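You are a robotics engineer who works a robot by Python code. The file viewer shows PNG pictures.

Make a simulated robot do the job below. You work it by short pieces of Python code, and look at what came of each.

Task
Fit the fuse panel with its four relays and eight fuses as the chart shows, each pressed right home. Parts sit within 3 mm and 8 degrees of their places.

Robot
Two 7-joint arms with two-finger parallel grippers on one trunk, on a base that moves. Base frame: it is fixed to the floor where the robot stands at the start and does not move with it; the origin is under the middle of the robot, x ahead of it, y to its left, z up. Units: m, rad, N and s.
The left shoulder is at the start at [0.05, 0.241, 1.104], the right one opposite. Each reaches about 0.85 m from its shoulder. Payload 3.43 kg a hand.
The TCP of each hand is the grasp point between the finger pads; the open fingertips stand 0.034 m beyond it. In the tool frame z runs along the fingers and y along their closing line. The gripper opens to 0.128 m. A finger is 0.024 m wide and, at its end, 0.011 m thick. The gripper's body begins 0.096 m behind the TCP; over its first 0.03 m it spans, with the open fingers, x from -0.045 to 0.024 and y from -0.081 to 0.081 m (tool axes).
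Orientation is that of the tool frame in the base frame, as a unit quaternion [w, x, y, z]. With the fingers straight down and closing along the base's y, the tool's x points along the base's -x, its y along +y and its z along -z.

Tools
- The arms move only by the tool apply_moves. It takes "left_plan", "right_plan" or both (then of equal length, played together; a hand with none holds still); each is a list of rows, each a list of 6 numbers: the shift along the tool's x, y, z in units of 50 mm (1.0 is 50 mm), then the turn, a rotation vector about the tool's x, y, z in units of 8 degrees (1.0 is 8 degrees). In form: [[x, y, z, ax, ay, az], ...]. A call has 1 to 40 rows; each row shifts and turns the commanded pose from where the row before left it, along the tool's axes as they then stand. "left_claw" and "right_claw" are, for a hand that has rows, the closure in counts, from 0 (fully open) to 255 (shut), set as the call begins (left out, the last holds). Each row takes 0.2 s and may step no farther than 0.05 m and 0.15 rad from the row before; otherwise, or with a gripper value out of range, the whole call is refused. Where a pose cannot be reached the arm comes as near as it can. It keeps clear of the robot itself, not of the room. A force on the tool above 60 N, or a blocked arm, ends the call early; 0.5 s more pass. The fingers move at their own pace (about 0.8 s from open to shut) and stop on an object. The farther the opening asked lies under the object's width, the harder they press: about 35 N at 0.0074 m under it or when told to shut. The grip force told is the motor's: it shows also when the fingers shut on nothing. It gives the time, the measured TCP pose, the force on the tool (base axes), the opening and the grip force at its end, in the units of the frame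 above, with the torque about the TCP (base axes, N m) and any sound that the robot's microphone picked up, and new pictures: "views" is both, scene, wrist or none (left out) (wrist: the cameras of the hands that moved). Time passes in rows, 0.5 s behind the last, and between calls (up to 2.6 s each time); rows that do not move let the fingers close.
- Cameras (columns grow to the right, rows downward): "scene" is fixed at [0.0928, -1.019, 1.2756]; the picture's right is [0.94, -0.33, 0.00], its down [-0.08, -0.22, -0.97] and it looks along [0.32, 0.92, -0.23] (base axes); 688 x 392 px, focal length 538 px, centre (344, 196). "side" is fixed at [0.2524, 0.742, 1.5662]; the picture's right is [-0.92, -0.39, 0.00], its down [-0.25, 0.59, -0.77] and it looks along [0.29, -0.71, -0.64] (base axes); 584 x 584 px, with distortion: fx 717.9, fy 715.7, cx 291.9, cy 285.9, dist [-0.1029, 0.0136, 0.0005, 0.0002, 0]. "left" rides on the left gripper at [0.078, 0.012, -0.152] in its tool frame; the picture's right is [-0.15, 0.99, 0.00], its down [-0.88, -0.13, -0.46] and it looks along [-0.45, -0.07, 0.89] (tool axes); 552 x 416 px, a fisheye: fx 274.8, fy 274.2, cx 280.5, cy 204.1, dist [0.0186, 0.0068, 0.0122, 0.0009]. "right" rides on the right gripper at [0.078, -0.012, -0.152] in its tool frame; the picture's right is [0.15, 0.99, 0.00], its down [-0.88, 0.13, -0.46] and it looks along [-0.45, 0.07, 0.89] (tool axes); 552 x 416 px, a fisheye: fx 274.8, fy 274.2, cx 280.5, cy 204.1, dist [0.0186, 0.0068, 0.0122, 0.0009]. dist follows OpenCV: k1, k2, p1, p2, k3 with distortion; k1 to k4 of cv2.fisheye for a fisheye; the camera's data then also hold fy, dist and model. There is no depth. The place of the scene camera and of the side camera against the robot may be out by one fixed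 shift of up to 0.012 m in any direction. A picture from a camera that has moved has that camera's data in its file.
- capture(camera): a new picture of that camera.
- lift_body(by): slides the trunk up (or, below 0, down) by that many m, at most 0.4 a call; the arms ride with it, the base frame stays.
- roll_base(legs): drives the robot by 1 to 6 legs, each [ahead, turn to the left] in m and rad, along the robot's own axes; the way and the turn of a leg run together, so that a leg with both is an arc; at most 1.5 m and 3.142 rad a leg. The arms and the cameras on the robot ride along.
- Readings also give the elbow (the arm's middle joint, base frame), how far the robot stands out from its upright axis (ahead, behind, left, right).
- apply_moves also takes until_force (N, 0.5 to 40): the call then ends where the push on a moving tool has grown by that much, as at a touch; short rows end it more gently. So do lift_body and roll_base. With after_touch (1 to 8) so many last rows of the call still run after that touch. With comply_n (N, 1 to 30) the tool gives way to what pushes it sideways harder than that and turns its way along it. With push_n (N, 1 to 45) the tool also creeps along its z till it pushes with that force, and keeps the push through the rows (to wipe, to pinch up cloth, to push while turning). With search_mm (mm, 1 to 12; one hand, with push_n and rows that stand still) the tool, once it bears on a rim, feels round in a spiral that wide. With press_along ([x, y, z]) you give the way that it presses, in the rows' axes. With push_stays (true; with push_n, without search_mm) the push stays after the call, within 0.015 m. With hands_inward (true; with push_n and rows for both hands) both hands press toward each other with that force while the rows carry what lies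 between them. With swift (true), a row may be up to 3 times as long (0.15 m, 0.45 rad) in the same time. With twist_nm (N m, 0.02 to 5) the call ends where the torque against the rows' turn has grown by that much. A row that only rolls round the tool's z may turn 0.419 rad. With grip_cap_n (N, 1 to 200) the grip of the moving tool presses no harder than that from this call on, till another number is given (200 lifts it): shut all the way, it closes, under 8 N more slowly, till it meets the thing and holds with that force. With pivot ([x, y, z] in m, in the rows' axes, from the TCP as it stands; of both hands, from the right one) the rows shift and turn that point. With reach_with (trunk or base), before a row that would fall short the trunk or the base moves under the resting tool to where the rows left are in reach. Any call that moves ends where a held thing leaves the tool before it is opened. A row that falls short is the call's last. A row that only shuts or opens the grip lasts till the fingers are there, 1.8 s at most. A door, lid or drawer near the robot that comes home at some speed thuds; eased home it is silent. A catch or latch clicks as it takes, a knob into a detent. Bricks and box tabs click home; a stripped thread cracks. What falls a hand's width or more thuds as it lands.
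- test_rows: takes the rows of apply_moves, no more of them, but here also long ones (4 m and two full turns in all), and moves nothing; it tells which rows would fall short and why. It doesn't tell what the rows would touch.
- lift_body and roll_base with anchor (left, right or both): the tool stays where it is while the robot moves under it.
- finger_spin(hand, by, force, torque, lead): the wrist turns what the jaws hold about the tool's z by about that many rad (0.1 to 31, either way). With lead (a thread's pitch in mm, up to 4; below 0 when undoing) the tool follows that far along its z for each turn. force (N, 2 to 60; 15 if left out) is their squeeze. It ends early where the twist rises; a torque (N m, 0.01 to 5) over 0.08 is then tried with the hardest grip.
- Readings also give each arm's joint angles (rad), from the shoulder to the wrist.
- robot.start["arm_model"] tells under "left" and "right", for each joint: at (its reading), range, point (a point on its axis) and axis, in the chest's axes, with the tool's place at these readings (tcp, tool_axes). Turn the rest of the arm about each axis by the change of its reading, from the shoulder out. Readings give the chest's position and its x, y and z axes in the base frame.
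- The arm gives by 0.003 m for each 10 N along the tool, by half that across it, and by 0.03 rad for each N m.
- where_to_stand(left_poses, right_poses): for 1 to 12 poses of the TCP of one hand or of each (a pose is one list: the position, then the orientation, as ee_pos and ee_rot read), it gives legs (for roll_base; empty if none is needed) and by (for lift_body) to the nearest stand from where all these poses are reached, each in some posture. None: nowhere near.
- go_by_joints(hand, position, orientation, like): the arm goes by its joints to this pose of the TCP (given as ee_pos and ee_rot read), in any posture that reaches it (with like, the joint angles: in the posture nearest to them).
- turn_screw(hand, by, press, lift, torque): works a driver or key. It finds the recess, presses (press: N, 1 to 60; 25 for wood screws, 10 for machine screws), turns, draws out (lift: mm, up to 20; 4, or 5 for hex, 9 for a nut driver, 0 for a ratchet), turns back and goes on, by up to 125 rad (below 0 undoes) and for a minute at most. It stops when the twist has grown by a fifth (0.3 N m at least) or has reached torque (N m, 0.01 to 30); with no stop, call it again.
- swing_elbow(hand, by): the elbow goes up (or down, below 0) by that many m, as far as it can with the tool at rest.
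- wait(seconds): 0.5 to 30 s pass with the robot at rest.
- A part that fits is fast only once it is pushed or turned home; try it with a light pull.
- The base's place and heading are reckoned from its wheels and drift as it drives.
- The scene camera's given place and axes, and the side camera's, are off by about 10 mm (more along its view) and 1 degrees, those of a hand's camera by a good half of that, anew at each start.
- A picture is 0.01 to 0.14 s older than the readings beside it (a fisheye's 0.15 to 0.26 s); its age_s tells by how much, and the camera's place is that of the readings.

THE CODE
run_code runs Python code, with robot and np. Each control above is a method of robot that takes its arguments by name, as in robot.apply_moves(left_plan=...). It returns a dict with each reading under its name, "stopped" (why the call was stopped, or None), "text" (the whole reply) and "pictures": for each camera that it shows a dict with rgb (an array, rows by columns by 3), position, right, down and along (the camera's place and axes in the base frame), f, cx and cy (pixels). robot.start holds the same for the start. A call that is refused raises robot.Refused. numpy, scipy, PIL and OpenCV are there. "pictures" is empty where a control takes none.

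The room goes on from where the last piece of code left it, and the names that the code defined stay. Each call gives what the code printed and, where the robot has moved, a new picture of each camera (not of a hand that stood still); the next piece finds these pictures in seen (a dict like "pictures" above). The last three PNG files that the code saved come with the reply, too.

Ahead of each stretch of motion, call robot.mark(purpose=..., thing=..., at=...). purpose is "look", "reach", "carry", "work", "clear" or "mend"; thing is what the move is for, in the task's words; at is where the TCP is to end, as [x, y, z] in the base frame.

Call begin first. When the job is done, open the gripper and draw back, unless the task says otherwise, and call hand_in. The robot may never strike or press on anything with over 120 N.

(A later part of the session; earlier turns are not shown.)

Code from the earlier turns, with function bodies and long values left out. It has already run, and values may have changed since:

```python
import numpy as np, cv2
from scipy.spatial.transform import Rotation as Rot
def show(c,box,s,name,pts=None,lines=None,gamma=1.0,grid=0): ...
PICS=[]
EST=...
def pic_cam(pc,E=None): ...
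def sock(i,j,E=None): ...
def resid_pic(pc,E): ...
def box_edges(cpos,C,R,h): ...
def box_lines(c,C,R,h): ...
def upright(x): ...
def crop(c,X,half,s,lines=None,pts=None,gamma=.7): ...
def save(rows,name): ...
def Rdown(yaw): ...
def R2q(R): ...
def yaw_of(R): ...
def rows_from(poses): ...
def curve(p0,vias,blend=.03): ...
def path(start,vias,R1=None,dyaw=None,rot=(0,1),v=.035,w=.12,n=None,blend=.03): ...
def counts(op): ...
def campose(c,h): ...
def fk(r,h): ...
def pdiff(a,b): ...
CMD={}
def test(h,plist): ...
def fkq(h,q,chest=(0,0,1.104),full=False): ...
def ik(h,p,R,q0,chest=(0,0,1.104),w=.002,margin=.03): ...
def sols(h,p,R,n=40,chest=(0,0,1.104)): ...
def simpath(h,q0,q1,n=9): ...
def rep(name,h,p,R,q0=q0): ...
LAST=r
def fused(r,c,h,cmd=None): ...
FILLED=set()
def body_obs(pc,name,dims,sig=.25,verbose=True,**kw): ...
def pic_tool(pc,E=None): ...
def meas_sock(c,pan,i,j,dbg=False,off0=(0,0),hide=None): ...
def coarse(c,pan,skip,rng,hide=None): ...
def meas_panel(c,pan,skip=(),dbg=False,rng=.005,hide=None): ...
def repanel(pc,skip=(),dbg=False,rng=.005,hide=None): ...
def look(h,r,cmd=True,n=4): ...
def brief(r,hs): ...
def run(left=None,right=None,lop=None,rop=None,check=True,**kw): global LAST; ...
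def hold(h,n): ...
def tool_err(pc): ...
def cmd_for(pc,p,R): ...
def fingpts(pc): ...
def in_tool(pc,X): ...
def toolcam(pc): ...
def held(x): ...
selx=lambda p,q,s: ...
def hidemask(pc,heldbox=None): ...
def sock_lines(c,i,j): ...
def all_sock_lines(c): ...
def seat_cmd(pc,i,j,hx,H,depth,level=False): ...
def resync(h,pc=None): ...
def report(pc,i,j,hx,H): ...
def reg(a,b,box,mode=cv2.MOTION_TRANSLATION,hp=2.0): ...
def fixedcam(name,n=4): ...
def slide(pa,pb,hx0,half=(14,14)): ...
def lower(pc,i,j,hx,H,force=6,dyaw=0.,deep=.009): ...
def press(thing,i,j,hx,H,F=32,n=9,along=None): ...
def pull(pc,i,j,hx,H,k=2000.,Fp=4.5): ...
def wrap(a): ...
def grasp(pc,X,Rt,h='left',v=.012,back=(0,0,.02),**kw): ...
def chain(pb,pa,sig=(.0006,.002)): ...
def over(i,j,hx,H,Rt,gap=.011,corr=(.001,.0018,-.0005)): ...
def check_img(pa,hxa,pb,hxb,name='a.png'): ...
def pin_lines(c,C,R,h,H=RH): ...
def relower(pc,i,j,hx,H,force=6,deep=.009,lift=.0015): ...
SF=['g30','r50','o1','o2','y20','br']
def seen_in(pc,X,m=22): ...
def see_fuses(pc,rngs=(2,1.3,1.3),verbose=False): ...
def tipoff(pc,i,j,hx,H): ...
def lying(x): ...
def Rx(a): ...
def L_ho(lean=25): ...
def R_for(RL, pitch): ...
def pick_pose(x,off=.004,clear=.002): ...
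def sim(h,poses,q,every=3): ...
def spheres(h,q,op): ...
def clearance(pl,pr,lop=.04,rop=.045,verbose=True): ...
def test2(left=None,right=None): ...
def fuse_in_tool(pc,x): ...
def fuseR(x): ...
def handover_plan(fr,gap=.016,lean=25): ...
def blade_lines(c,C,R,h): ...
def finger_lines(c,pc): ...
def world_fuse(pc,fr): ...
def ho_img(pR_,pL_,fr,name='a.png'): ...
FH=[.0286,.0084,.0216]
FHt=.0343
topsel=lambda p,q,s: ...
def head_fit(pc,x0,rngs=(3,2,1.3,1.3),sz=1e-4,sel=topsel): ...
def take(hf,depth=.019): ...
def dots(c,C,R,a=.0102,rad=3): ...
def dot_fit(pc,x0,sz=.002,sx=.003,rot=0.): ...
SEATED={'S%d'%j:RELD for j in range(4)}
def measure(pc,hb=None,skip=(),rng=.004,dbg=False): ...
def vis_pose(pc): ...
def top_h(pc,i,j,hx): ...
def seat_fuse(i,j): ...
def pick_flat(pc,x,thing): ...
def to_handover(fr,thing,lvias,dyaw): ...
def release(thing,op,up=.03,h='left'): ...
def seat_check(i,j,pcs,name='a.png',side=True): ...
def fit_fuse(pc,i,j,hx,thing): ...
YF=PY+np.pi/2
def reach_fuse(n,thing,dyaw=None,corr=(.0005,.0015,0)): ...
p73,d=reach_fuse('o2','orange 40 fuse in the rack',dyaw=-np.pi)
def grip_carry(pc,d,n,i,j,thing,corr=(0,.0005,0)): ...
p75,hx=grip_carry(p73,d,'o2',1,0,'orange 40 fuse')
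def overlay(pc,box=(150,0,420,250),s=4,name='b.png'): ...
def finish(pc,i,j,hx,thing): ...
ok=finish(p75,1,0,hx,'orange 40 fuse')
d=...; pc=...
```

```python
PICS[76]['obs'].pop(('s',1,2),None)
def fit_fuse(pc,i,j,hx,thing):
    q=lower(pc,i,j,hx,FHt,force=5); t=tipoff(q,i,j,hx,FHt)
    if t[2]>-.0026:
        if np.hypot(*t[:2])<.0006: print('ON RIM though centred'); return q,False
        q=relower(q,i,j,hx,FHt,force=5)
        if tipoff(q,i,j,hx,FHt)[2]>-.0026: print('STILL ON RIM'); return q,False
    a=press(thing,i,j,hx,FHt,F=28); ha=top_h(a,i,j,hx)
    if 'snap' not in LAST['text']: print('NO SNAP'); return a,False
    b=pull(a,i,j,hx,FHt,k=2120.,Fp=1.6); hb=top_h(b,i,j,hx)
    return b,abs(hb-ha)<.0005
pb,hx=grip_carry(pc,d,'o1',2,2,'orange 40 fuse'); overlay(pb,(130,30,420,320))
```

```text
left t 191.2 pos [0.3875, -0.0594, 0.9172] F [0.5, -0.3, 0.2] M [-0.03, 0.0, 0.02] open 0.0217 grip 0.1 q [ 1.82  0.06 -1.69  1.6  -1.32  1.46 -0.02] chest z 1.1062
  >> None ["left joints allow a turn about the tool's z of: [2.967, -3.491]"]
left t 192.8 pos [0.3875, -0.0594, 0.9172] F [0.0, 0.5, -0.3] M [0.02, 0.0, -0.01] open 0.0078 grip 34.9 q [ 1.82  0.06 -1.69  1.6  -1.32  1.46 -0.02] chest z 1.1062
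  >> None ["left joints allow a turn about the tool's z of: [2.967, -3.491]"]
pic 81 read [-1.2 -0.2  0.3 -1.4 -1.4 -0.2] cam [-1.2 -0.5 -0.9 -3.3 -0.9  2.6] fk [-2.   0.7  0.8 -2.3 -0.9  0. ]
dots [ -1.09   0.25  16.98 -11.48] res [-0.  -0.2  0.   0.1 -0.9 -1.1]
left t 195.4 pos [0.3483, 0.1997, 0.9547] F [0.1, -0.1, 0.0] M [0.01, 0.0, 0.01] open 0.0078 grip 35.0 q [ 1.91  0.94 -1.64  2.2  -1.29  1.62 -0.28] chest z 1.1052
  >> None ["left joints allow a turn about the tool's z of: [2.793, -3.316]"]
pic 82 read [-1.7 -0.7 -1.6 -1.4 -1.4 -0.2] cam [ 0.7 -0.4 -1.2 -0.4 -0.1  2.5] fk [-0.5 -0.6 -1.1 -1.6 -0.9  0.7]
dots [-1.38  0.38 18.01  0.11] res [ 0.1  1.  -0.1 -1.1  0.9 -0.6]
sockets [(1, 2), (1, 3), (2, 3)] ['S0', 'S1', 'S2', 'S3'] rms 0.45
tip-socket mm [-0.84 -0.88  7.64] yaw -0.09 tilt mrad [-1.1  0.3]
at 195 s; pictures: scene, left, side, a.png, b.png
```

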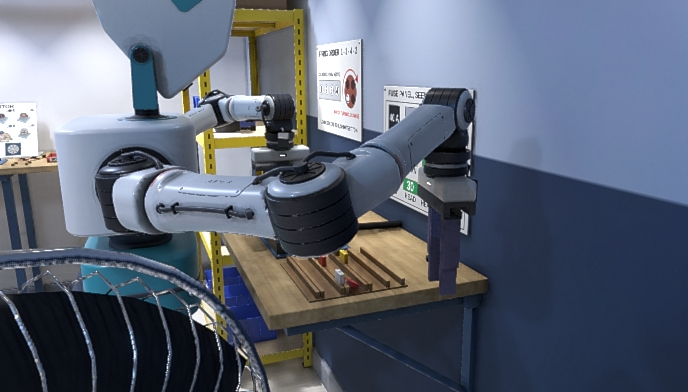

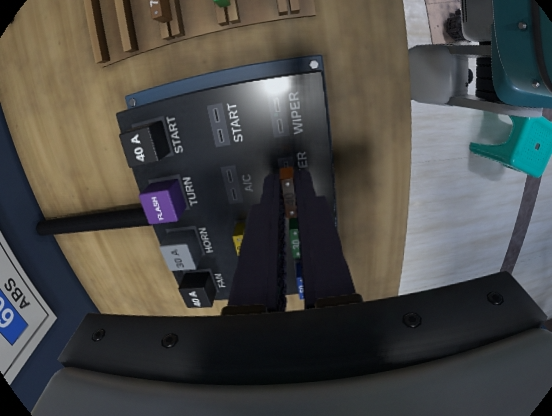

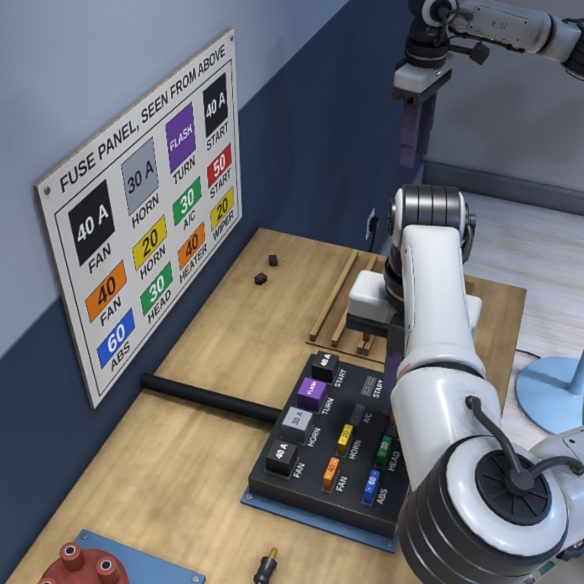

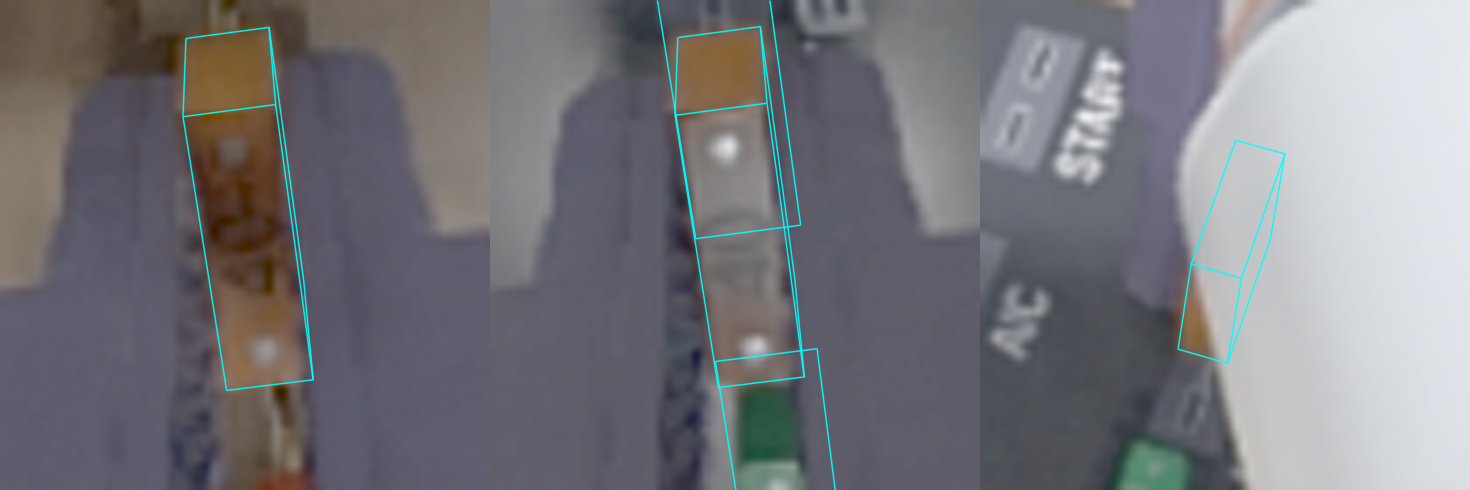

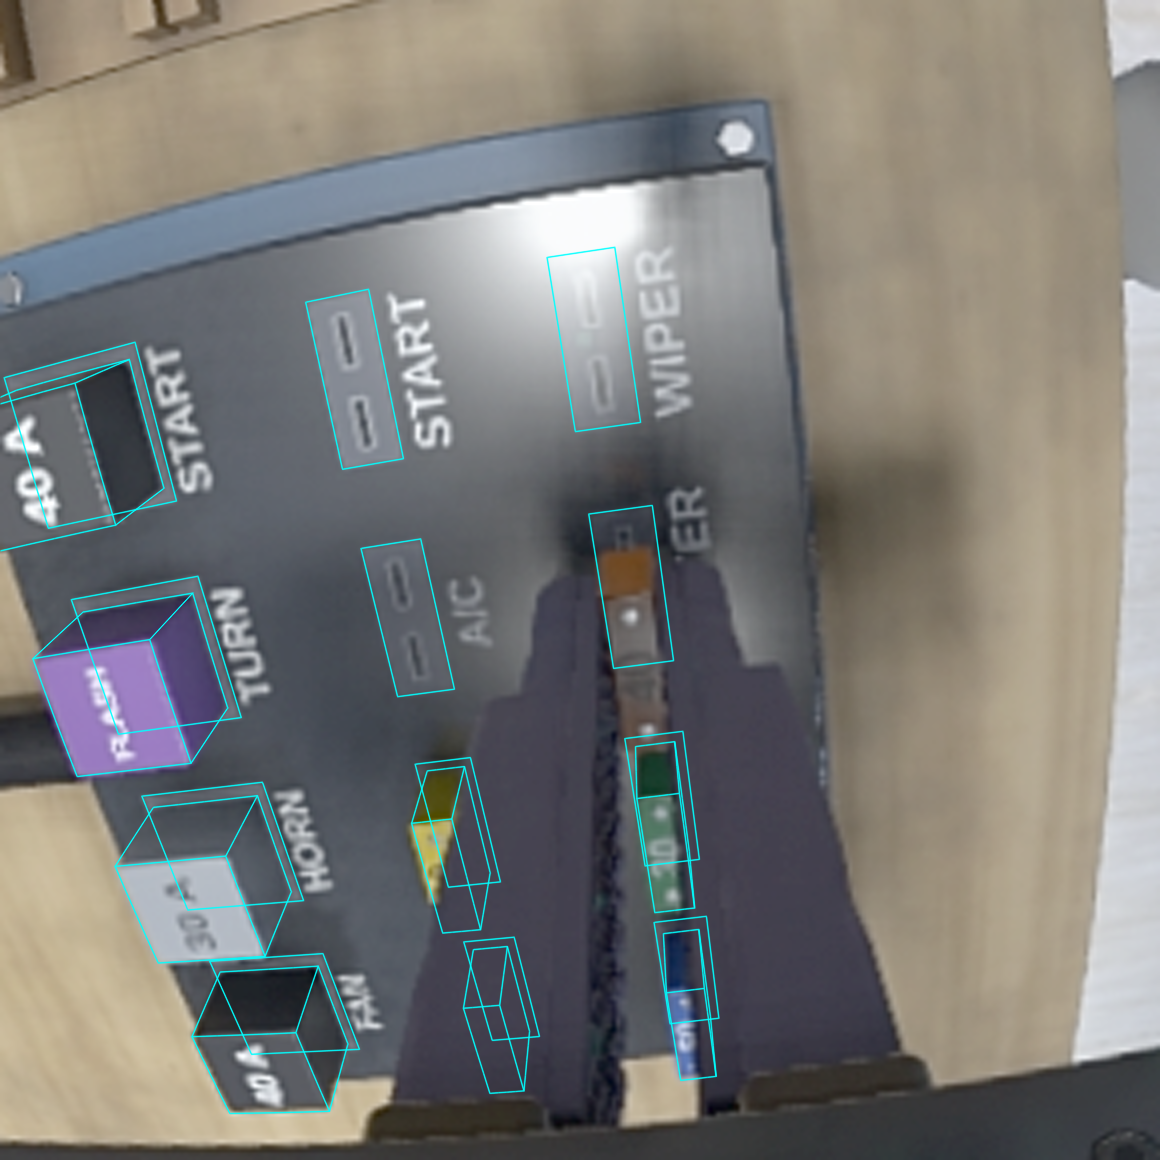

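```python
ok=finish(pb,2,2,hx,'orange 40 fuse')
if ok: pc,d=reach_fuse('g30','green 30 fuse in the rack',corr=(.001,.0005,0))
```

```text
left t 197.9 pos [0.3495, 0.2014, 0.9419] F [1.0, 0.4, -3.1] M [-0.01, 0.01, -0.03] open 0.0078 grip 35.2 q [ 1.88  0.95 -1.65  2.21 -1.32  1.6  -0.28] chest z 1.1051
  >> stopped in row 10 (left hand): the force on the tool changed by as much as was asked; the commanded pose now lies on the row's line, as far along as the tool got ["left joints allow a turn about the tool's z of: [2.618, -3.316]", "stopped in row 10 (left hand): the force on the tool changed by as much as was asked; the commanded pose now lies on the row's line, as far along as the tool got"]
pic 83 read [-1.4  0.1  2.3 -4.2 -4.3 -0.2] cam [-0.9 -1.3  3.2 -3.6 -6.1  3.7] fk [-0.7  0.2  2.9 -2.6 -4.4  1.6]
sockets [(1, 2), (1, 3), (2, 3)] ['S1', 'S2', 'S3'] rms 0.33
tip-socket mm [-0.28  0.82 -6.98] yaw 0.04 tilt mrad [-3.9  3. ]
left t 199.8 pos [0.3497, 0.2024, 0.9356] F [-2.6, -0.3, 26.4] M [0.09, 0.14, 0.03] open 0.0078 grip 35.0 q [ 1.86  0.95 -1.66  2.21 -1.35  1.59 -0.28] chest z 1.1044
  >> None ["left joints allow a turn about the tool's z of: [2.618, -3.316]", 'heard: snap']
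pic 84 read [-1.2  1.1 -6.8  1.5 -4.2 -0.2] cam [ 0.7 -0.2 -8.  -0.5 -4.6  5.1] fk [-2.3  0.4 -8.9  0.2 -0.2  3.4]
sockets [(1, 2), (1, 3), (2, 3)] ['S1', 'S2', 'S3'] rms 0.37
tip-socket mm [ -0.05   1.08 -14.57] yaw 0.01 tilt mrad [-1.7 -0.3]
top over panel mm [-0.13  1.06 19.82]
left t 201.3 pos [0.3499, 0.2025, 0.9357] F [0.5, -4.2, -1.9] M [-0.08, -0.04, 0.04] open 0.0078 grip 34.7 q [ 1.86  0.95 -1.65  2.21 -1.34  1.59 -0.28] chest z 1.1047
  >> None ["left joints allow a turn about the tool's z of: [2.618, -3.316]"]
pic 85 read [ -1.    1.2 -19.9  -2.8  -0.    2.6] cam [ -0.2   0.3 -20.6  -3.1   1.    2.8] fk [ -1.2   0.3 -20.6  -4.4   1.3   0.1]
sockets [(1, 2), (1, 3), (2, 3)] ['S1', 'S2', 'S3'] rms 0.32
tip-socket mm [ -0.12   1.03 -14.55] yaw -0.03 tilt mrad [2.1 3.6]
top over panel mm [-0.04  1.13 19.89]
ok True
left t 203.1 pos [0.3488, 0.2014, 0.965] F [-0.1, 0.9, 0.3] M [0.04, -0.02, -0.02] open 0.0216 grip 0.1 q [ 1.91  0.94 -1.6   2.18 -1.27  1.65 -0.29] chest z 1.1048
  >> None ["left joints allow a turn about the tool's z of: [2.793, -3.316]"]
pic 86 read [-2.1  0.1 -0.3 -2.8 -0.   2.6] cam [-1.1  1.1 -0.5 -3.9  1.6  2.5] fk [-2.   1.5 -0.1 -4.4 -0.1  1.9]
sockets [(1, 2), (1, 3), (2, 3)] ['S1', 'S2', 'S3', 'F21', 'F20', 'F22'] rms 0.31
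(2, 2) top-socket mm [-0.07  0.82 20.63] yaw -0.6
clear [0.36 0.29 0.2  0.2 ] 
ql [ 1.86  0.39 -1.62  1.87 -1.3   1.55 -0.08] qr [ 1.68  0.98 -1.36  1.6  -1.5   1.86 -2.34]
left t 205.2 pos [0.3827, 0.0457, 0.947] F [0.5, 0.3, -0.3] M [-0.01, -0.01, 0.03] open 0.0216 grip 0.1 q [ 1.86  0.39 -1.64  1.87 -1.3   1.54 -0.08] chest z 1.1051
  >> None ["left joints allow a turn about the tool's z of: [2.967, -3.84]"]
pic 87 read [-1.1  0.3 -2.   1.3  7.1 -8.7] cam [-0.6  0.2 -2.1  1.6  4.6 -2.9] fk [ 0.   0.5 -2.8  1.9  4.7 -5.7]
g30 87 [-0.5  0.6  0.   8.3]
['r50', 'y20']
g30 87 [-0.   0.1  0.   8.1]
dots [-0.65 -0.63 47.43 -4.77] res [ 0.   0.3 -0.  -0.3  0.3 -0.1]
in tool [-0.4803 -0.4679 47.1661] [0.3827 0.0449 0.901  0.0333]
at 205 s; pictures: scene, left, side, b.png, a.png
```

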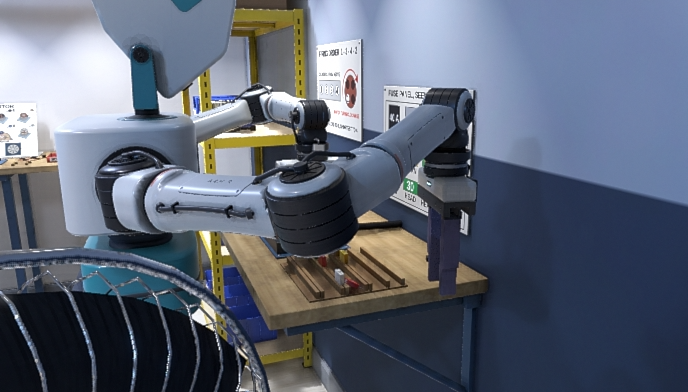

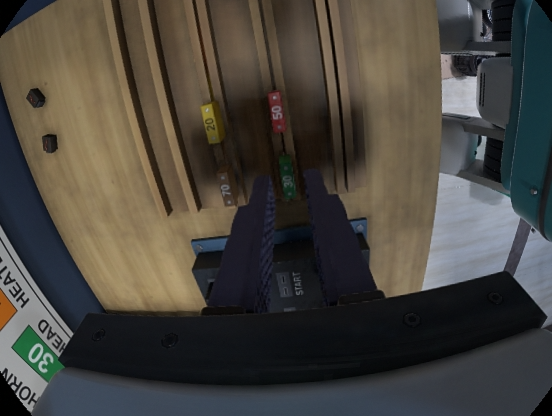

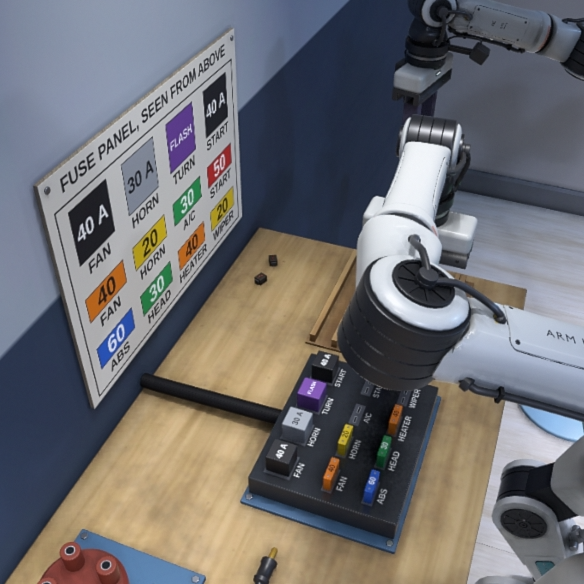

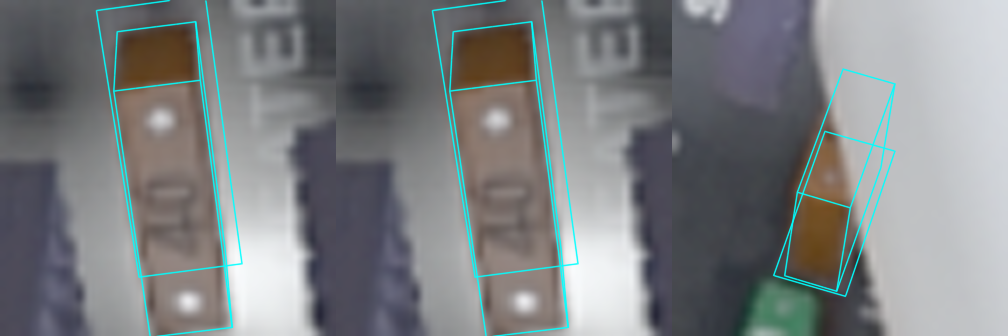

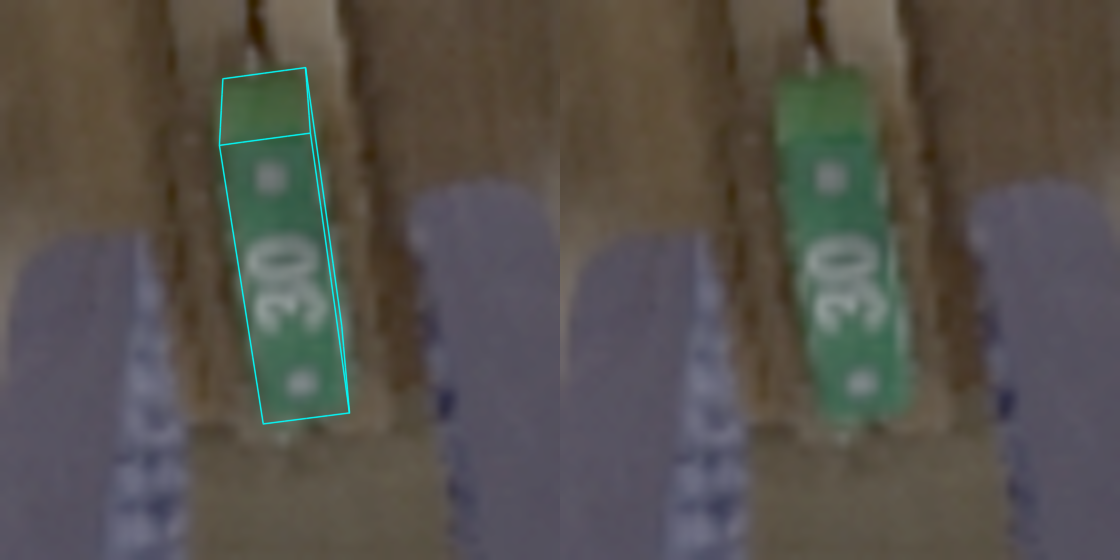

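```python
pb,hx=grip_carry(pc,d,'g30',1,2,'green 30 fuse'); overlay(pb,(130,30,420,320),3)
```

```text
left t 206.7 pos [0.3839, 0.0456, 0.9184] F [0.1, 0.9, 0.3] M [0.03, 0.01, -0.01] open 0.0216 grip 0.0 q [ 1.82  0.39 -1.68  1.88 -1.35  1.49 -0.08] chest z 1.1051
  >> None ["left joints allow a turn about the tool's z of: [2.967, -3.665]"]
left t 207.8 pos [0.3838, 0.0456, 0.9183] F [-0.4, 0.6, 0.7] M [-0.01, -0.02, -0.01] open 0.0079 grip 35.1 q [ 1.82  0.39 -1.68  1.88 -1.35  1.49 -0.08] chest z 1.1051
  >> None ["left joints allow a turn about the tool's z of: [2.967, -3.665]"]
pic 88 read [-0.8 -0.5 -1.3  1.3  7.1 -8.7] cam [-0.4 -1.1 -0.9  1.5  4.8 -4. ] fk [-0.1 -0.3 -0.8  1.   5.4 -6.7]
dots [ 0.09  0.26 17.97  0.8 ] res [-0.  -0.1  0.   0.1 -0.   0.1]
left t 210.0 pos [0.3965, 0.204, 0.9567] F [-0.3, 0.4, 0.0] M [0.0, -0.01, 0.03] open 0.0079 grip 35.4 q [ 1.86  0.87 -1.62  2.01 -1.32  1.66 -0.4 ] chest z 1.1036
  >> None ["left joints allow a turn about the tool's z of: [2.618, -3.491]"]
pic 89 read [ 0.5  0.9 -0.6  1.3  7.1 -8.7] cam [ 3.1 -0.2 -0.9  2.   7.4 -3. ] fk [-0.9 -0.4 -0.8  2.9  5.1 -7.3]
dots [-0.23  0.32 18.88  5.63] res [ 0.1  1.  -0.1 -1.   0.8 -0.7]
sockets [(2, 3)] ['S2', 'S3', 'F21', 'F22'] rms 0.41
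tip-socket mm [0.2  0.59 7.83] yaw -0.43 tilt mrad [ 8.3 -1.3]
at 210 s; pictures: scene, left, side, a.png, b.png
```

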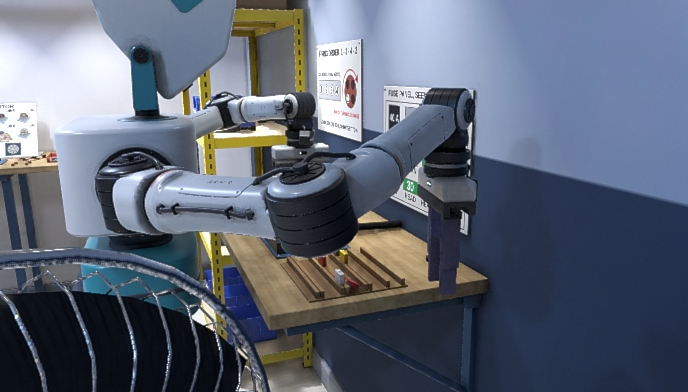

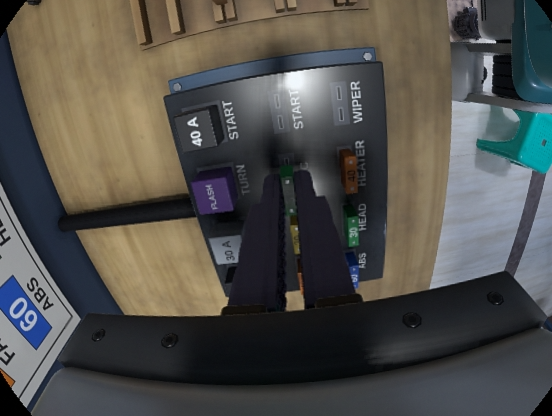

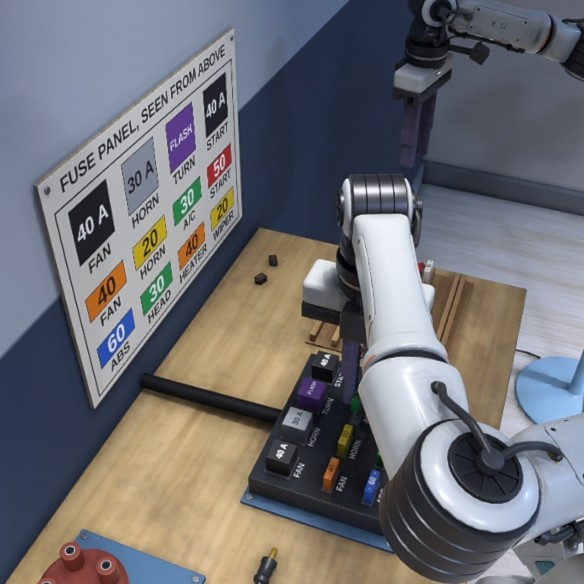

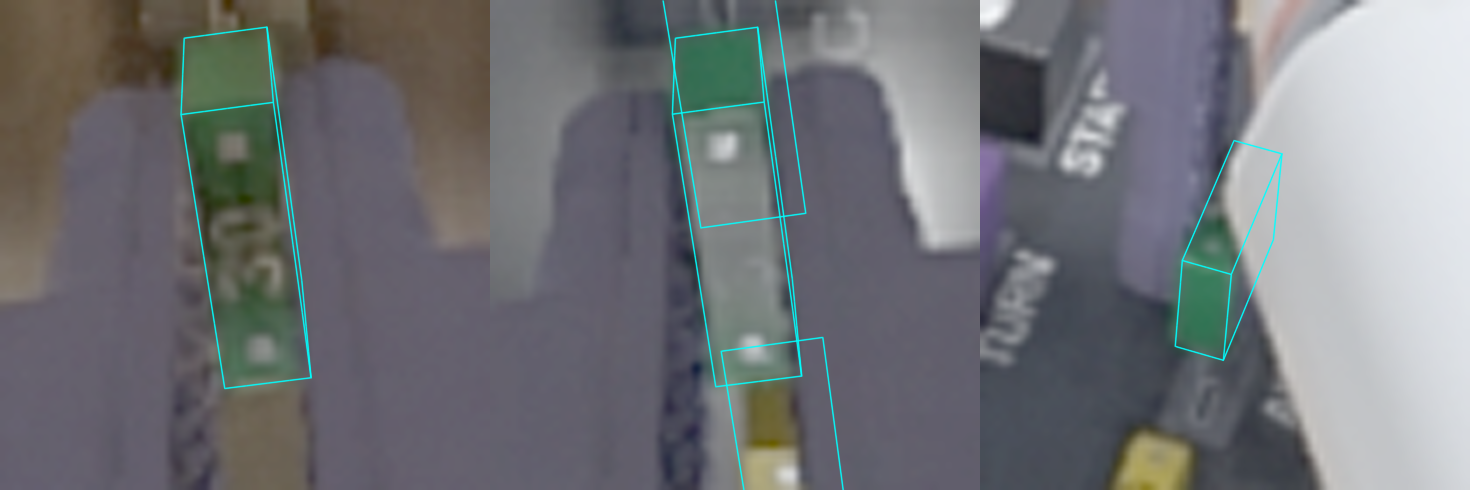

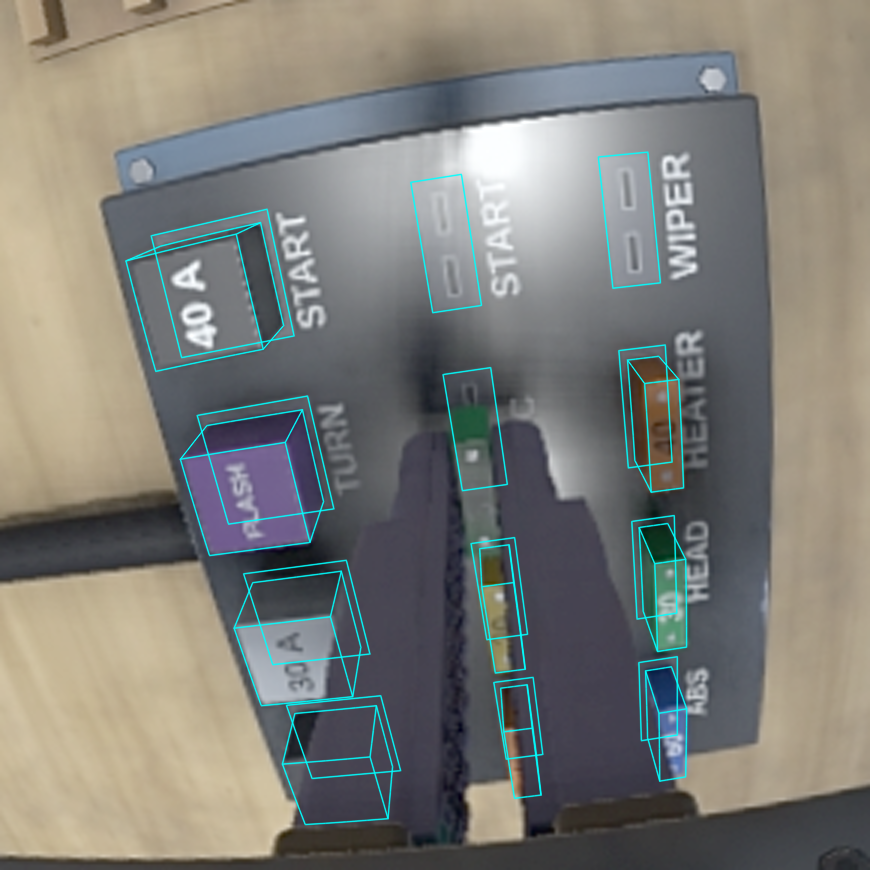

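```python
hx[:3]=[.0002,.00028,.0177]
ok=finish(pb,1,2,hx,'green 30 fuse')
if ok: pc,d=reach_fuse('r50','red 50 fuse in the rack',corr=(.001,.0005,0))
```

```text
left t 212.2 pos [0.3955, 0.2042, 0.9449] F [0.7, 0.4, -3.0] M [0.0, -0.03, 0.01] open 0.0079 grip 35.2 q [ 1.85  0.88 -1.65  2.03 -1.35  1.62 -0.4 ] chest z 1.1053
  >> stopped in row 8 (left hand): the force on the tool changed by as much as was asked; the commanded pose now lies on the row's line, as far along as the tool got ["left joints allow a turn about the tool's z of: [2.618, -3.491]", "stopped in row 8 (left hand): the force on the tool changed by as much as was asked; the commanded pose now lies on the row's line, as far along as the tool got"]
pic 90 read [-0.2  1.3  5.7  1.4  1.4 -3. ] cam [ 0.1 -0.7  5.2  3.9  2.3 -3. ] fk [ 0.1  0.4  5.3  3.1  3.2 -2.7]
sockets [(2, 3)] ['S2', 'S3', 'F21', 'F22'] rms 0.3
tip-socket mm [ 0.03 -0.25 -4.94] yaw -0.27 tilt mrad [ 3.4 -2.1]
left t 214.2 pos [0.3949, 0.2037, 0.937] F [-1.2, 5.4, 26.1] M [0.07, 0.1, 0.06] open 0.0079 grip 35.0 q [ 1.83  0.89 -1.65  2.04 -1.38  1.6  -0.39] chest z 1.105
  >> None ["left joints allow a turn about the tool's z of: [2.618, -3.316]", 'heard: snap']
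pic 91 read [-0.8  0.8 -7.7  1.6 -9.9 -0.2] cam [ 0.6 -1.3 -9.3  1.7 -7.5  0.7] fk [-1.   0.6 -9.2  2.4 -7.2  1. ]
sockets [(2, 3)] ['S2', 'S3', 'F22'] rms 0.2
tip-socket mm [  0.04  -0.28 -12.98] yaw -0.07 tilt mrad [-7.3 -1.5]
top over panel mm [-0.23 -0.34 21.32]
left t 215.8 pos [0.3952, 0.2039, 0.937] F [3.4, -2.1, -1.1] M [-0.11, -0.12, 0.07] open 0.0079 grip 34.9 q [ 1.83  0.89 -1.65  2.04 -1.37  1.61 -0.39] chest z 1.1055
  >> None ["left joints allow a turn about the tool's z of: [2.618, -3.665]"]
pic 92 read [ -0.5   1.  -20.8   0.   -2.8  -3. ] cam [  0.8   0.6 -21.7  -0.9  -1.8   1. ] fk [ -1.6   1.2 -20.3  -1.1  -3.5  -3. ]
sockets [(2, 3)] ['S2', 'S3', 'F22'] rms 0.23
tip-socket mm [  0.04  -0.3  -12.93] yaw -0.17 tilt mrad [-1.9  1.2]
top over panel mm [-0.07 -0.27 21.33]
ok True
left t 218.0 pos [0.3959, 0.2024, 0.9663] F [0.2, -0.5, 0.1] M [-0.03, 0.02, -0.01] open 0.0218 grip 0.1 q [ 1.87  0.88 -1.6   2.01 -1.31  1.67 -0.4 ] chest z 1.1055
  >> None ["left joints allow a turn about the tool's z of: [2.618, -3.491]"]
pic 93 read [ 0.2 -0.5 -0.2 -1.3 -4.3 -3. ] cam [ 0.9  0.3 -0.4 -2.  -2.4  0.6] fk [-1.8  0.4  0.7 -1.8 -2.3 -3.2]
sockets [(2, 3)] ['S2', 'S3', 'F11', 'F10', 'F22', 'F12'] rms 0.74
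(1, 2) top-socket mm [ 0.5   0.29 21.06] yaw -0.2
clear [0.34 0.28 0.18 0.15] 
ql [ 1.85  0.23 -1.62  1.74 -1.3   1.55 -0.04] qr [ 1.68  0.98 -1.36  1.6  -1.5   1.86 -2.34]
left t 220.0 pos [0.3833, -0.0078, 0.9473] F [-0.4, 0.4, 0.5] M [0.01, -0.07, 0.01] open 0.0218 grip 0.0 q [ 1.84  0.23 -1.62  1.74 -1.31  1.54 -0.04] chest z 1.1067
  >> None ["left joints allow a turn about the tool's z of: [2.967, -3.84]"]
pic 94 read [-2.2 -1.4 -1.5 -0.1  5.7 -0.2] cam [-0.7 -0.4 -1.6 -0.1  3.6 -1. ] fk [-0.7  0.9 -2.2 -0.8  4.6 -0.4]
r50 94 [-1.5 -1.2  0.  10. ]
[]
r50 94 [-0.2 -0.1  0.  14.6]
dots [ 1.8  -0.04 49.28 -7.13] res [ 0.2  1.3 -0.2 -1.2  1.3  0.9]
in tool [ 0.0233 -0.1036 47.9697] [ 0.3844 -0.007   0.9007  0.0312]
at 220 s; pictures: scene, left, side, b.png, a.png
```

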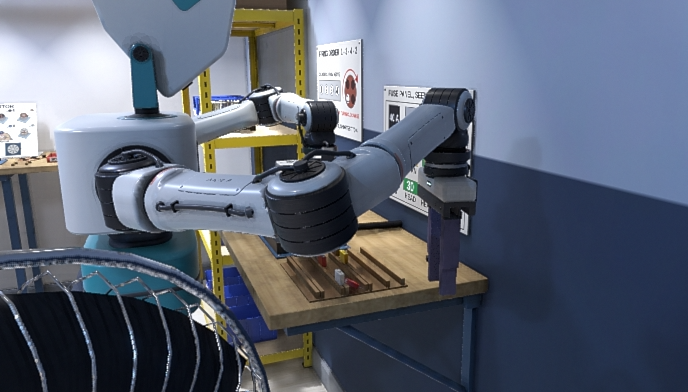

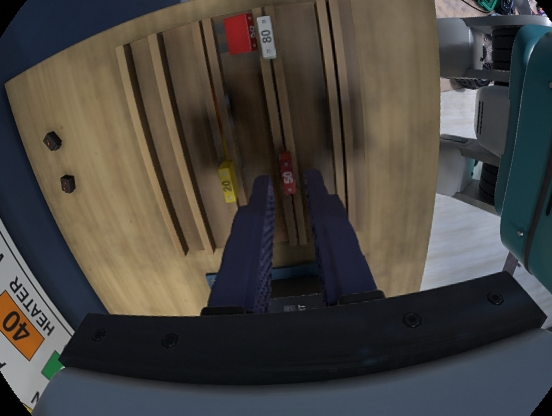

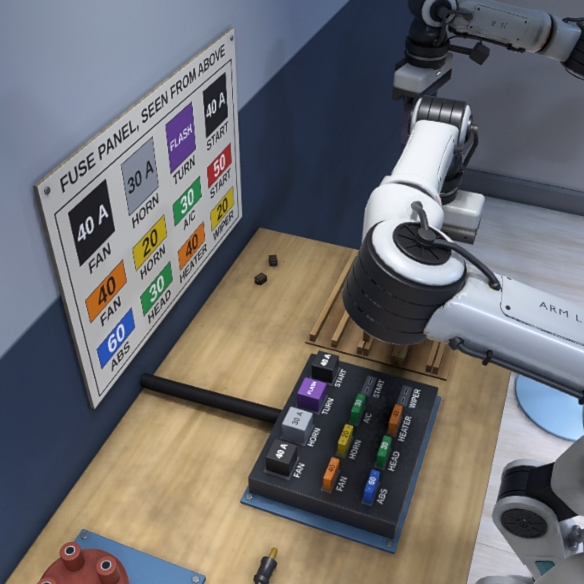

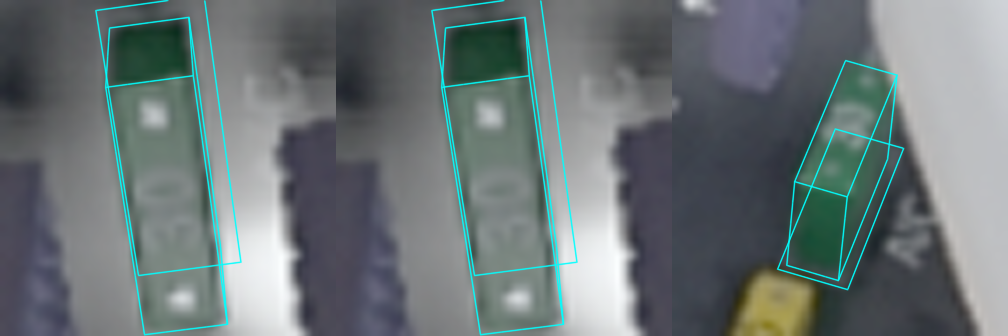

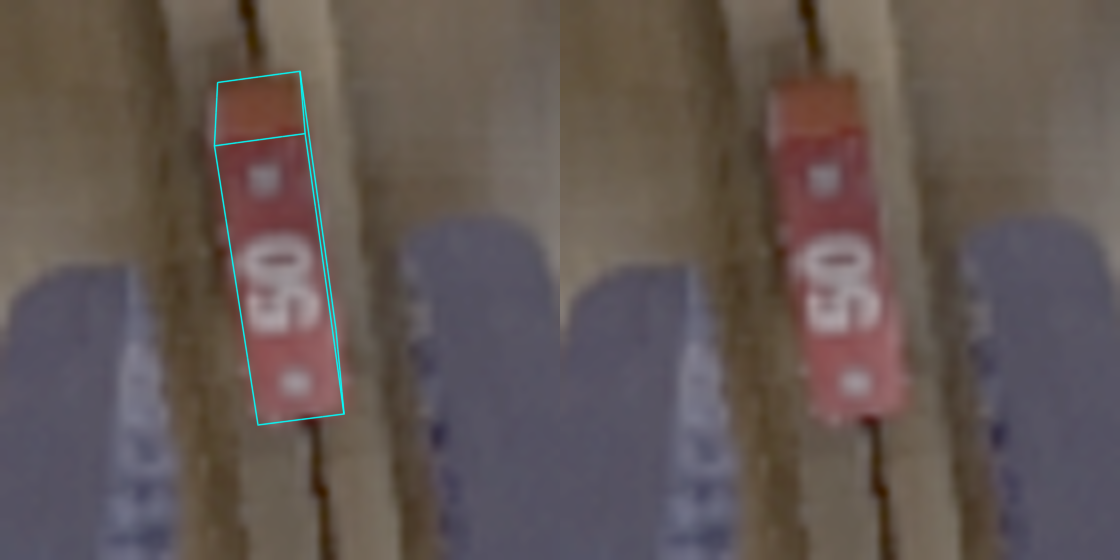

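```python
pc['obs'].clear(); d=np.array([.0021,0,.0485,0])
pb,hx=grip_carry(pc,d,'r50',1,3,'red 50 fuse'); overlay(pb,(130,30,420,320),3)
```

```text
left t 221.3 pos [0.3846, -0.0083, 0.917] F [0.2, 0.3, 0.8] M [0.02, -0.02, 0.03] open 0.0218 grip 0.0 q [ 1.79  0.22 -1.66  1.76 -1.36  1.49 -0.02] chest z 1.1067
  >> None ["left joints allow a turn about the tool's z of: [2.967, -3.665]"]
left t 222.7 pos [0.3849, -0.0083, 0.917] F [1.1, 0.7, -0.7] M [-0.02, -0.03, 0.02] open 0.0078 grip 34.6 q [ 1.79  0.22 -1.66  1.76 -1.36  1.49 -0.02] chest z 1.1067
  >> None ["left joints allow a turn about the tool's z of: [2.967, -3.665]"]
pic 95 read [-0.9  0.2 -1.3 -1.5  4.2 -0.2] cam [-0.6 -0.9 -1.2 -1.9  3.9 -0.4] fk [-1.   0.7 -2.1 -2.1  3.  -1. ]
dots [  10.42   -0.36   -5.38 -144.67] res [ -3.3 -12.7   3.3  12.2 -19.5  10.4]
left t 225.2 pos [0.3962, 0.1619, 0.9462] F [-3.2, 0.8, 30.1] M [0.33, 0.12, 0.03] open 0.0078 grip 35.3 q [ 1.83  0.76 -1.63  2.   -1.35  1.6  -0.3 ] chest z 1.1071
  >> None ["left joints allow a turn about the tool's z of: [2.618, -3.316]"]
pic 96 read [-0.3 -1.5 12.4  4.3 -4.2 -3. ] cam [ 0.  -2.3 12.8  2.8 -4.3  0.8] fk [-0.8 -0.5 11.1  3.2 -0.7 -0.1]
dots [ 5.57  0.97 -0.16  5.37] res [ 1.   8.1 -1.1 -9.   4.3 -9.7]
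sockets [(2, 3)] ['S3', 'F22'] rms 0.45
tip-socket mm [-1.71  3.83 15.17] yaw -0.22 tilt mrad [-1.3 -3.8]
at 225 s; pictures: scene, left, side, a.png, b.png
```

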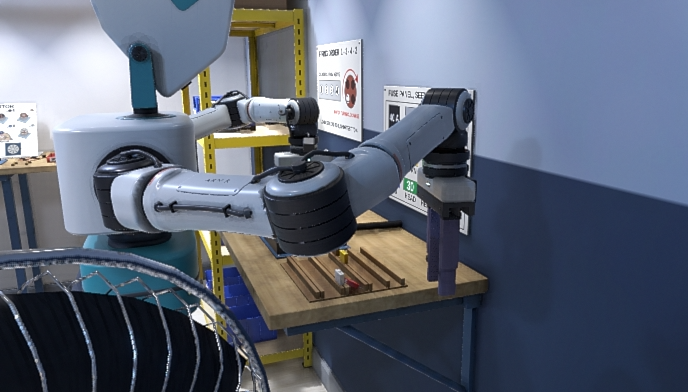

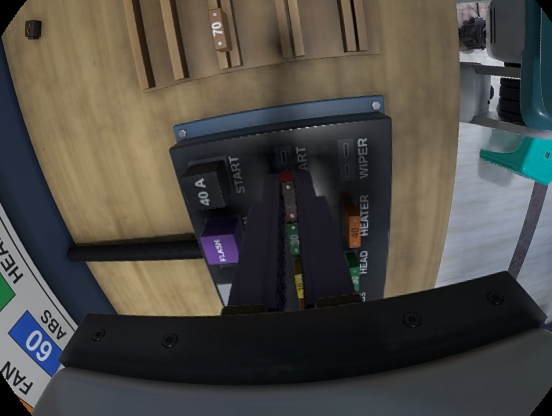

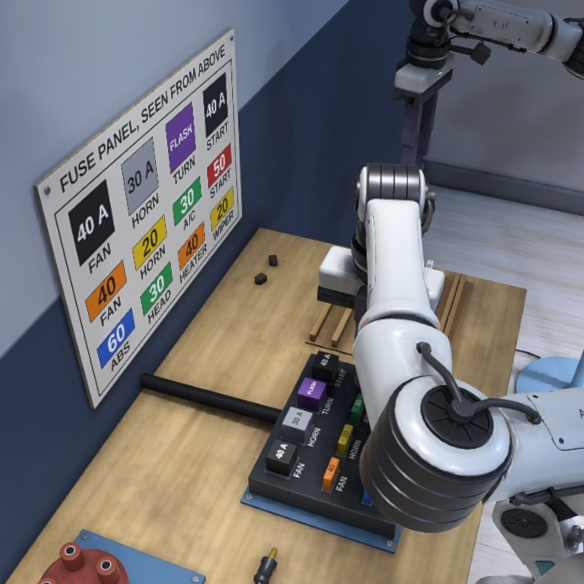

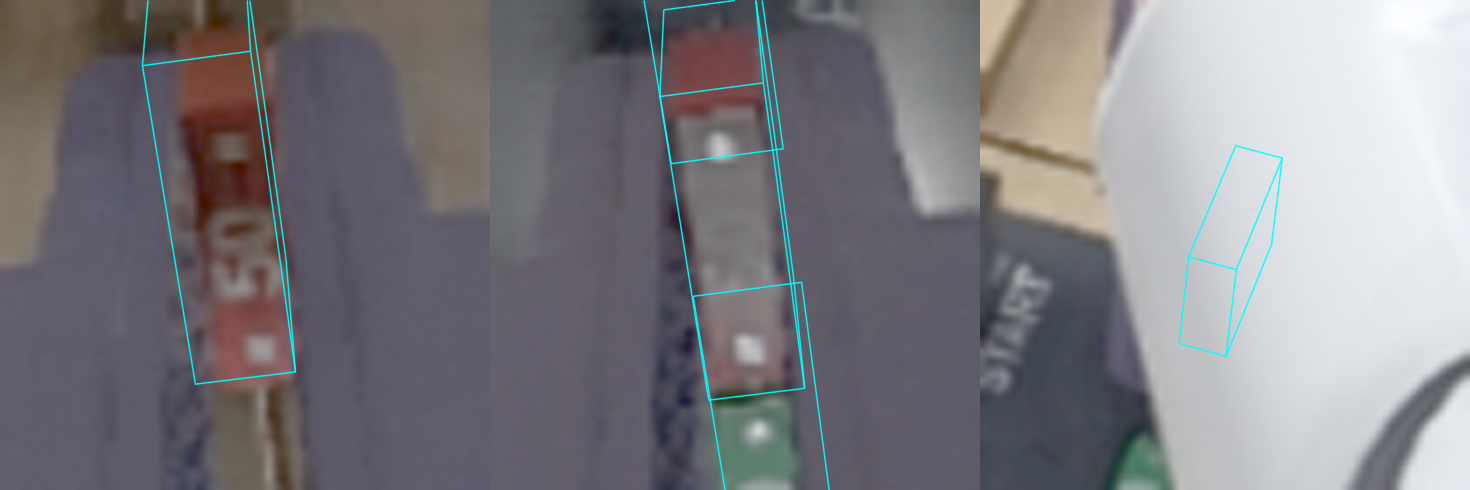

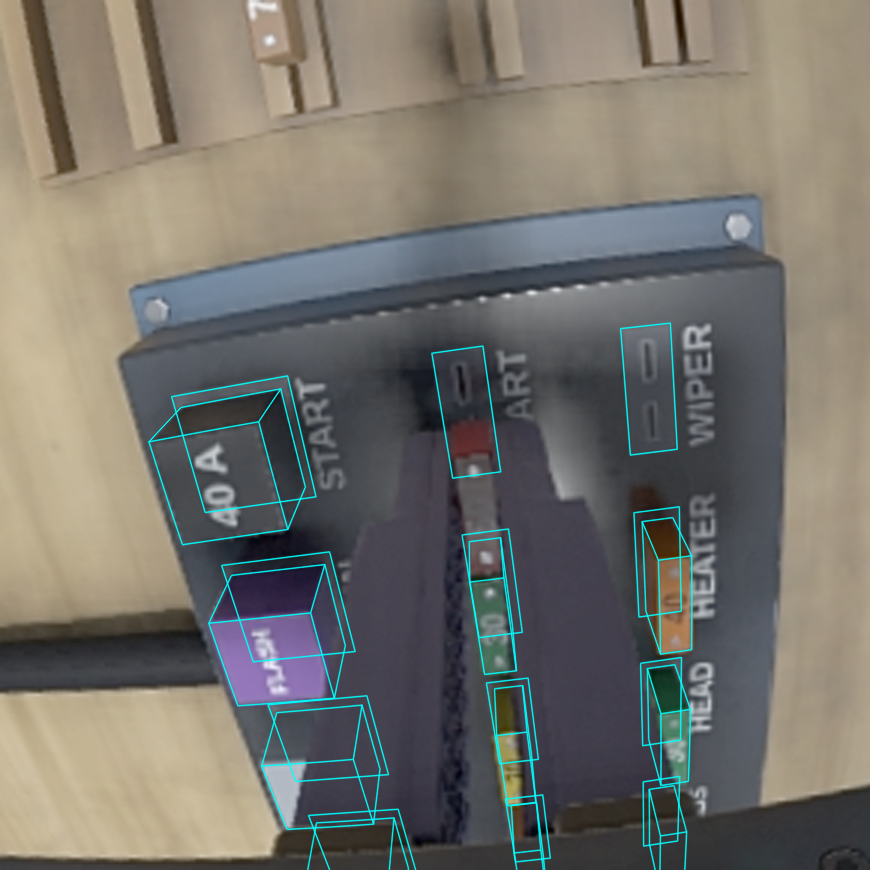

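```python
p95,p96=PICS[95],PICS[96]
d0=dot_fit(p95,[-.001,0,.0165],sz=.0012,sx=.002); d1=dot_fit(p96,[-.001,0,.0155],sz=.0015,sx=.002)
hx0=np.r_[d0[:3],0,0,0,FH]; hx=np.r_[d1[:3],0,0,0,FH]
print(reg(p95['c']['rgb'],p96['c']['rgb'],(282,172,294,186)))
for pc in(p95,p96): print(dots(toolcam(pc),hx0[:3],np.array([1.,0,0]),a=.01058))
measure(p96,held(hx)); report(p96,1,3,hx,FHt); report(p96,1,3,hx0,FHt)
save([[crop(toolcam(p),hx0[:3],32,11,box_lines(toolcam(p),*held(hx0)),gamma=.5) for p in(p95,p96)]],'a.png')
```

```text
dots [-2.92  0.31 16.54 -1.65] res [ 0.   0.2 -0.  -0.2  0.  -1. ]
dots [-2.95  0.21 16.63  2.79] res [ 0.1  0.6 -0.1 -0.6  0.8 -1. ]
(0.39, array([ 0.71, -3.25]), array([1., 0., 0., 1.], dtype=float32))
[[291.8331 215.4114]
 [287.5369 186.6785]]
[[291.6067 215.3545]
 [287.4622 186.7382]]
sockets [(2, 3)] ['S3', 'F22'] rms 0.44
tip-socket mm [-0.94 12.48 -1.83] yaw -0.23 tilt mrad [-1.2 -3.9]
tip-socket mm [-1.04 12.45 -1.74] yaw -0.23 tilt mrad [-1.2 -3.9]
at 225 s; pictures: a.png
```

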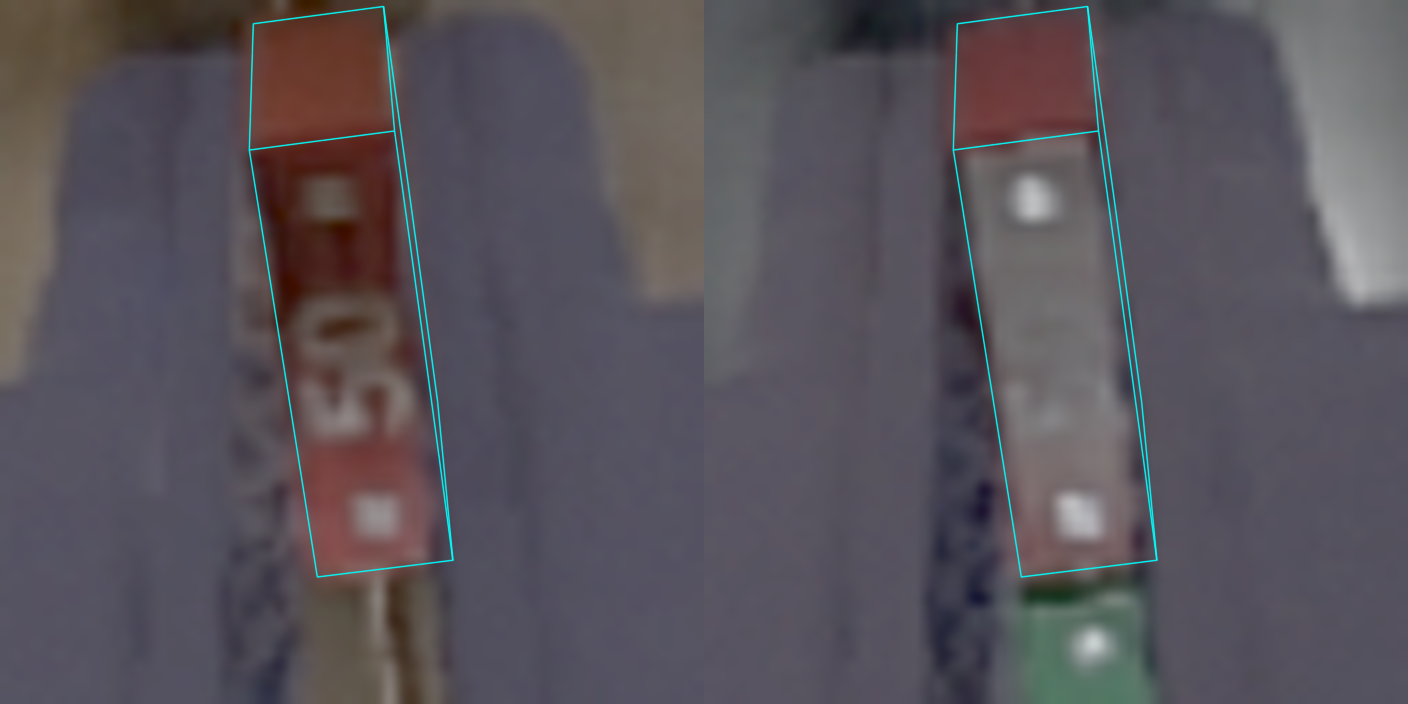

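```python
hx=np.r_[-.0023,.00025,.0152,0,0,0,FH]
_dot_fit=dot_fit
def dot_fit(pc,x0,sz=.002,sx=.003):
    best=None
    for dx in(0,-.002,.002,-.004):
        import io,contextlib
        with contextlib.redirect_stdout(io.StringIO()): x=_dot_fit(pc,[x0[0]+dx,x0[1],x0[2]],sz,max(sx,.002) if dx else sx)
        if abs(x[2]-x0[2])<.003 and abs(x[3])<.04 and abs(x[0]-x0[0])<.005: best=x; break
    assert best is not None,'dot fit failed'
    print('dots',(best*1e3).round(2)); return best
p0,R_=CMD['left']; t=tipoff(p96,1,3,hx,FHt); za=p96['pose'][0][2]
tp=np.array([p0[0]-t[0],p0[1]-t[1]+.0008,za+.007]); print(t,tp)
robot.mark(purpose='mend',thing='red 50 fuse',at=tp.tolist())
pp=path(CMD['left'],[[p0[0],p0[1],za+.008],tp],v=.008,blend=.004)
r=run(left=pp+[pp[-1]])
pb=look('left',r,cmd=False); measure(pb,held(hx)); report(pb,1,3,hx,FHt); print(dots(toolcam(pb),hx[:3],np.array([1.,0,0]),a=.01058))
overlay(pb,(130,30,420,320),3)
```

```text
[-0.0014  0.0118 -0.0004] [0.3979 0.1524 0.9534]
left t 226.7 pos [0.3966, 0.1533, 0.9525] F [0.2, -0.3, 0.7] M [-0.02, 0.02, -0.01] open 0.0078 grip 34.7 q [ 1.84  0.73 -1.61  1.98 -1.33  1.61 -0.29] chest z 1.1063
  >> None ["left joints allow a turn about the tool's z of: [2.618, -3.316]"]
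pic 97 read [-1.3  0.9 -0.9 -2.9  5.6 -3. ] cam [-0.3  1.2  0.  -1.6  4.1  1.3] fk [-0.7  1.5 -0.5 -3.7  3.1 -0.8]
sockets [] ['S3'] rms 0.25
tip-socket mm [-1.06  3.07  6.79] yaw -0.12 tilt mrad [5.7 3.1]
[[291.9069 215.8841]
 [287.5146 186.8626]]
at 227 s; pictures: scene, left, side, b.png
```

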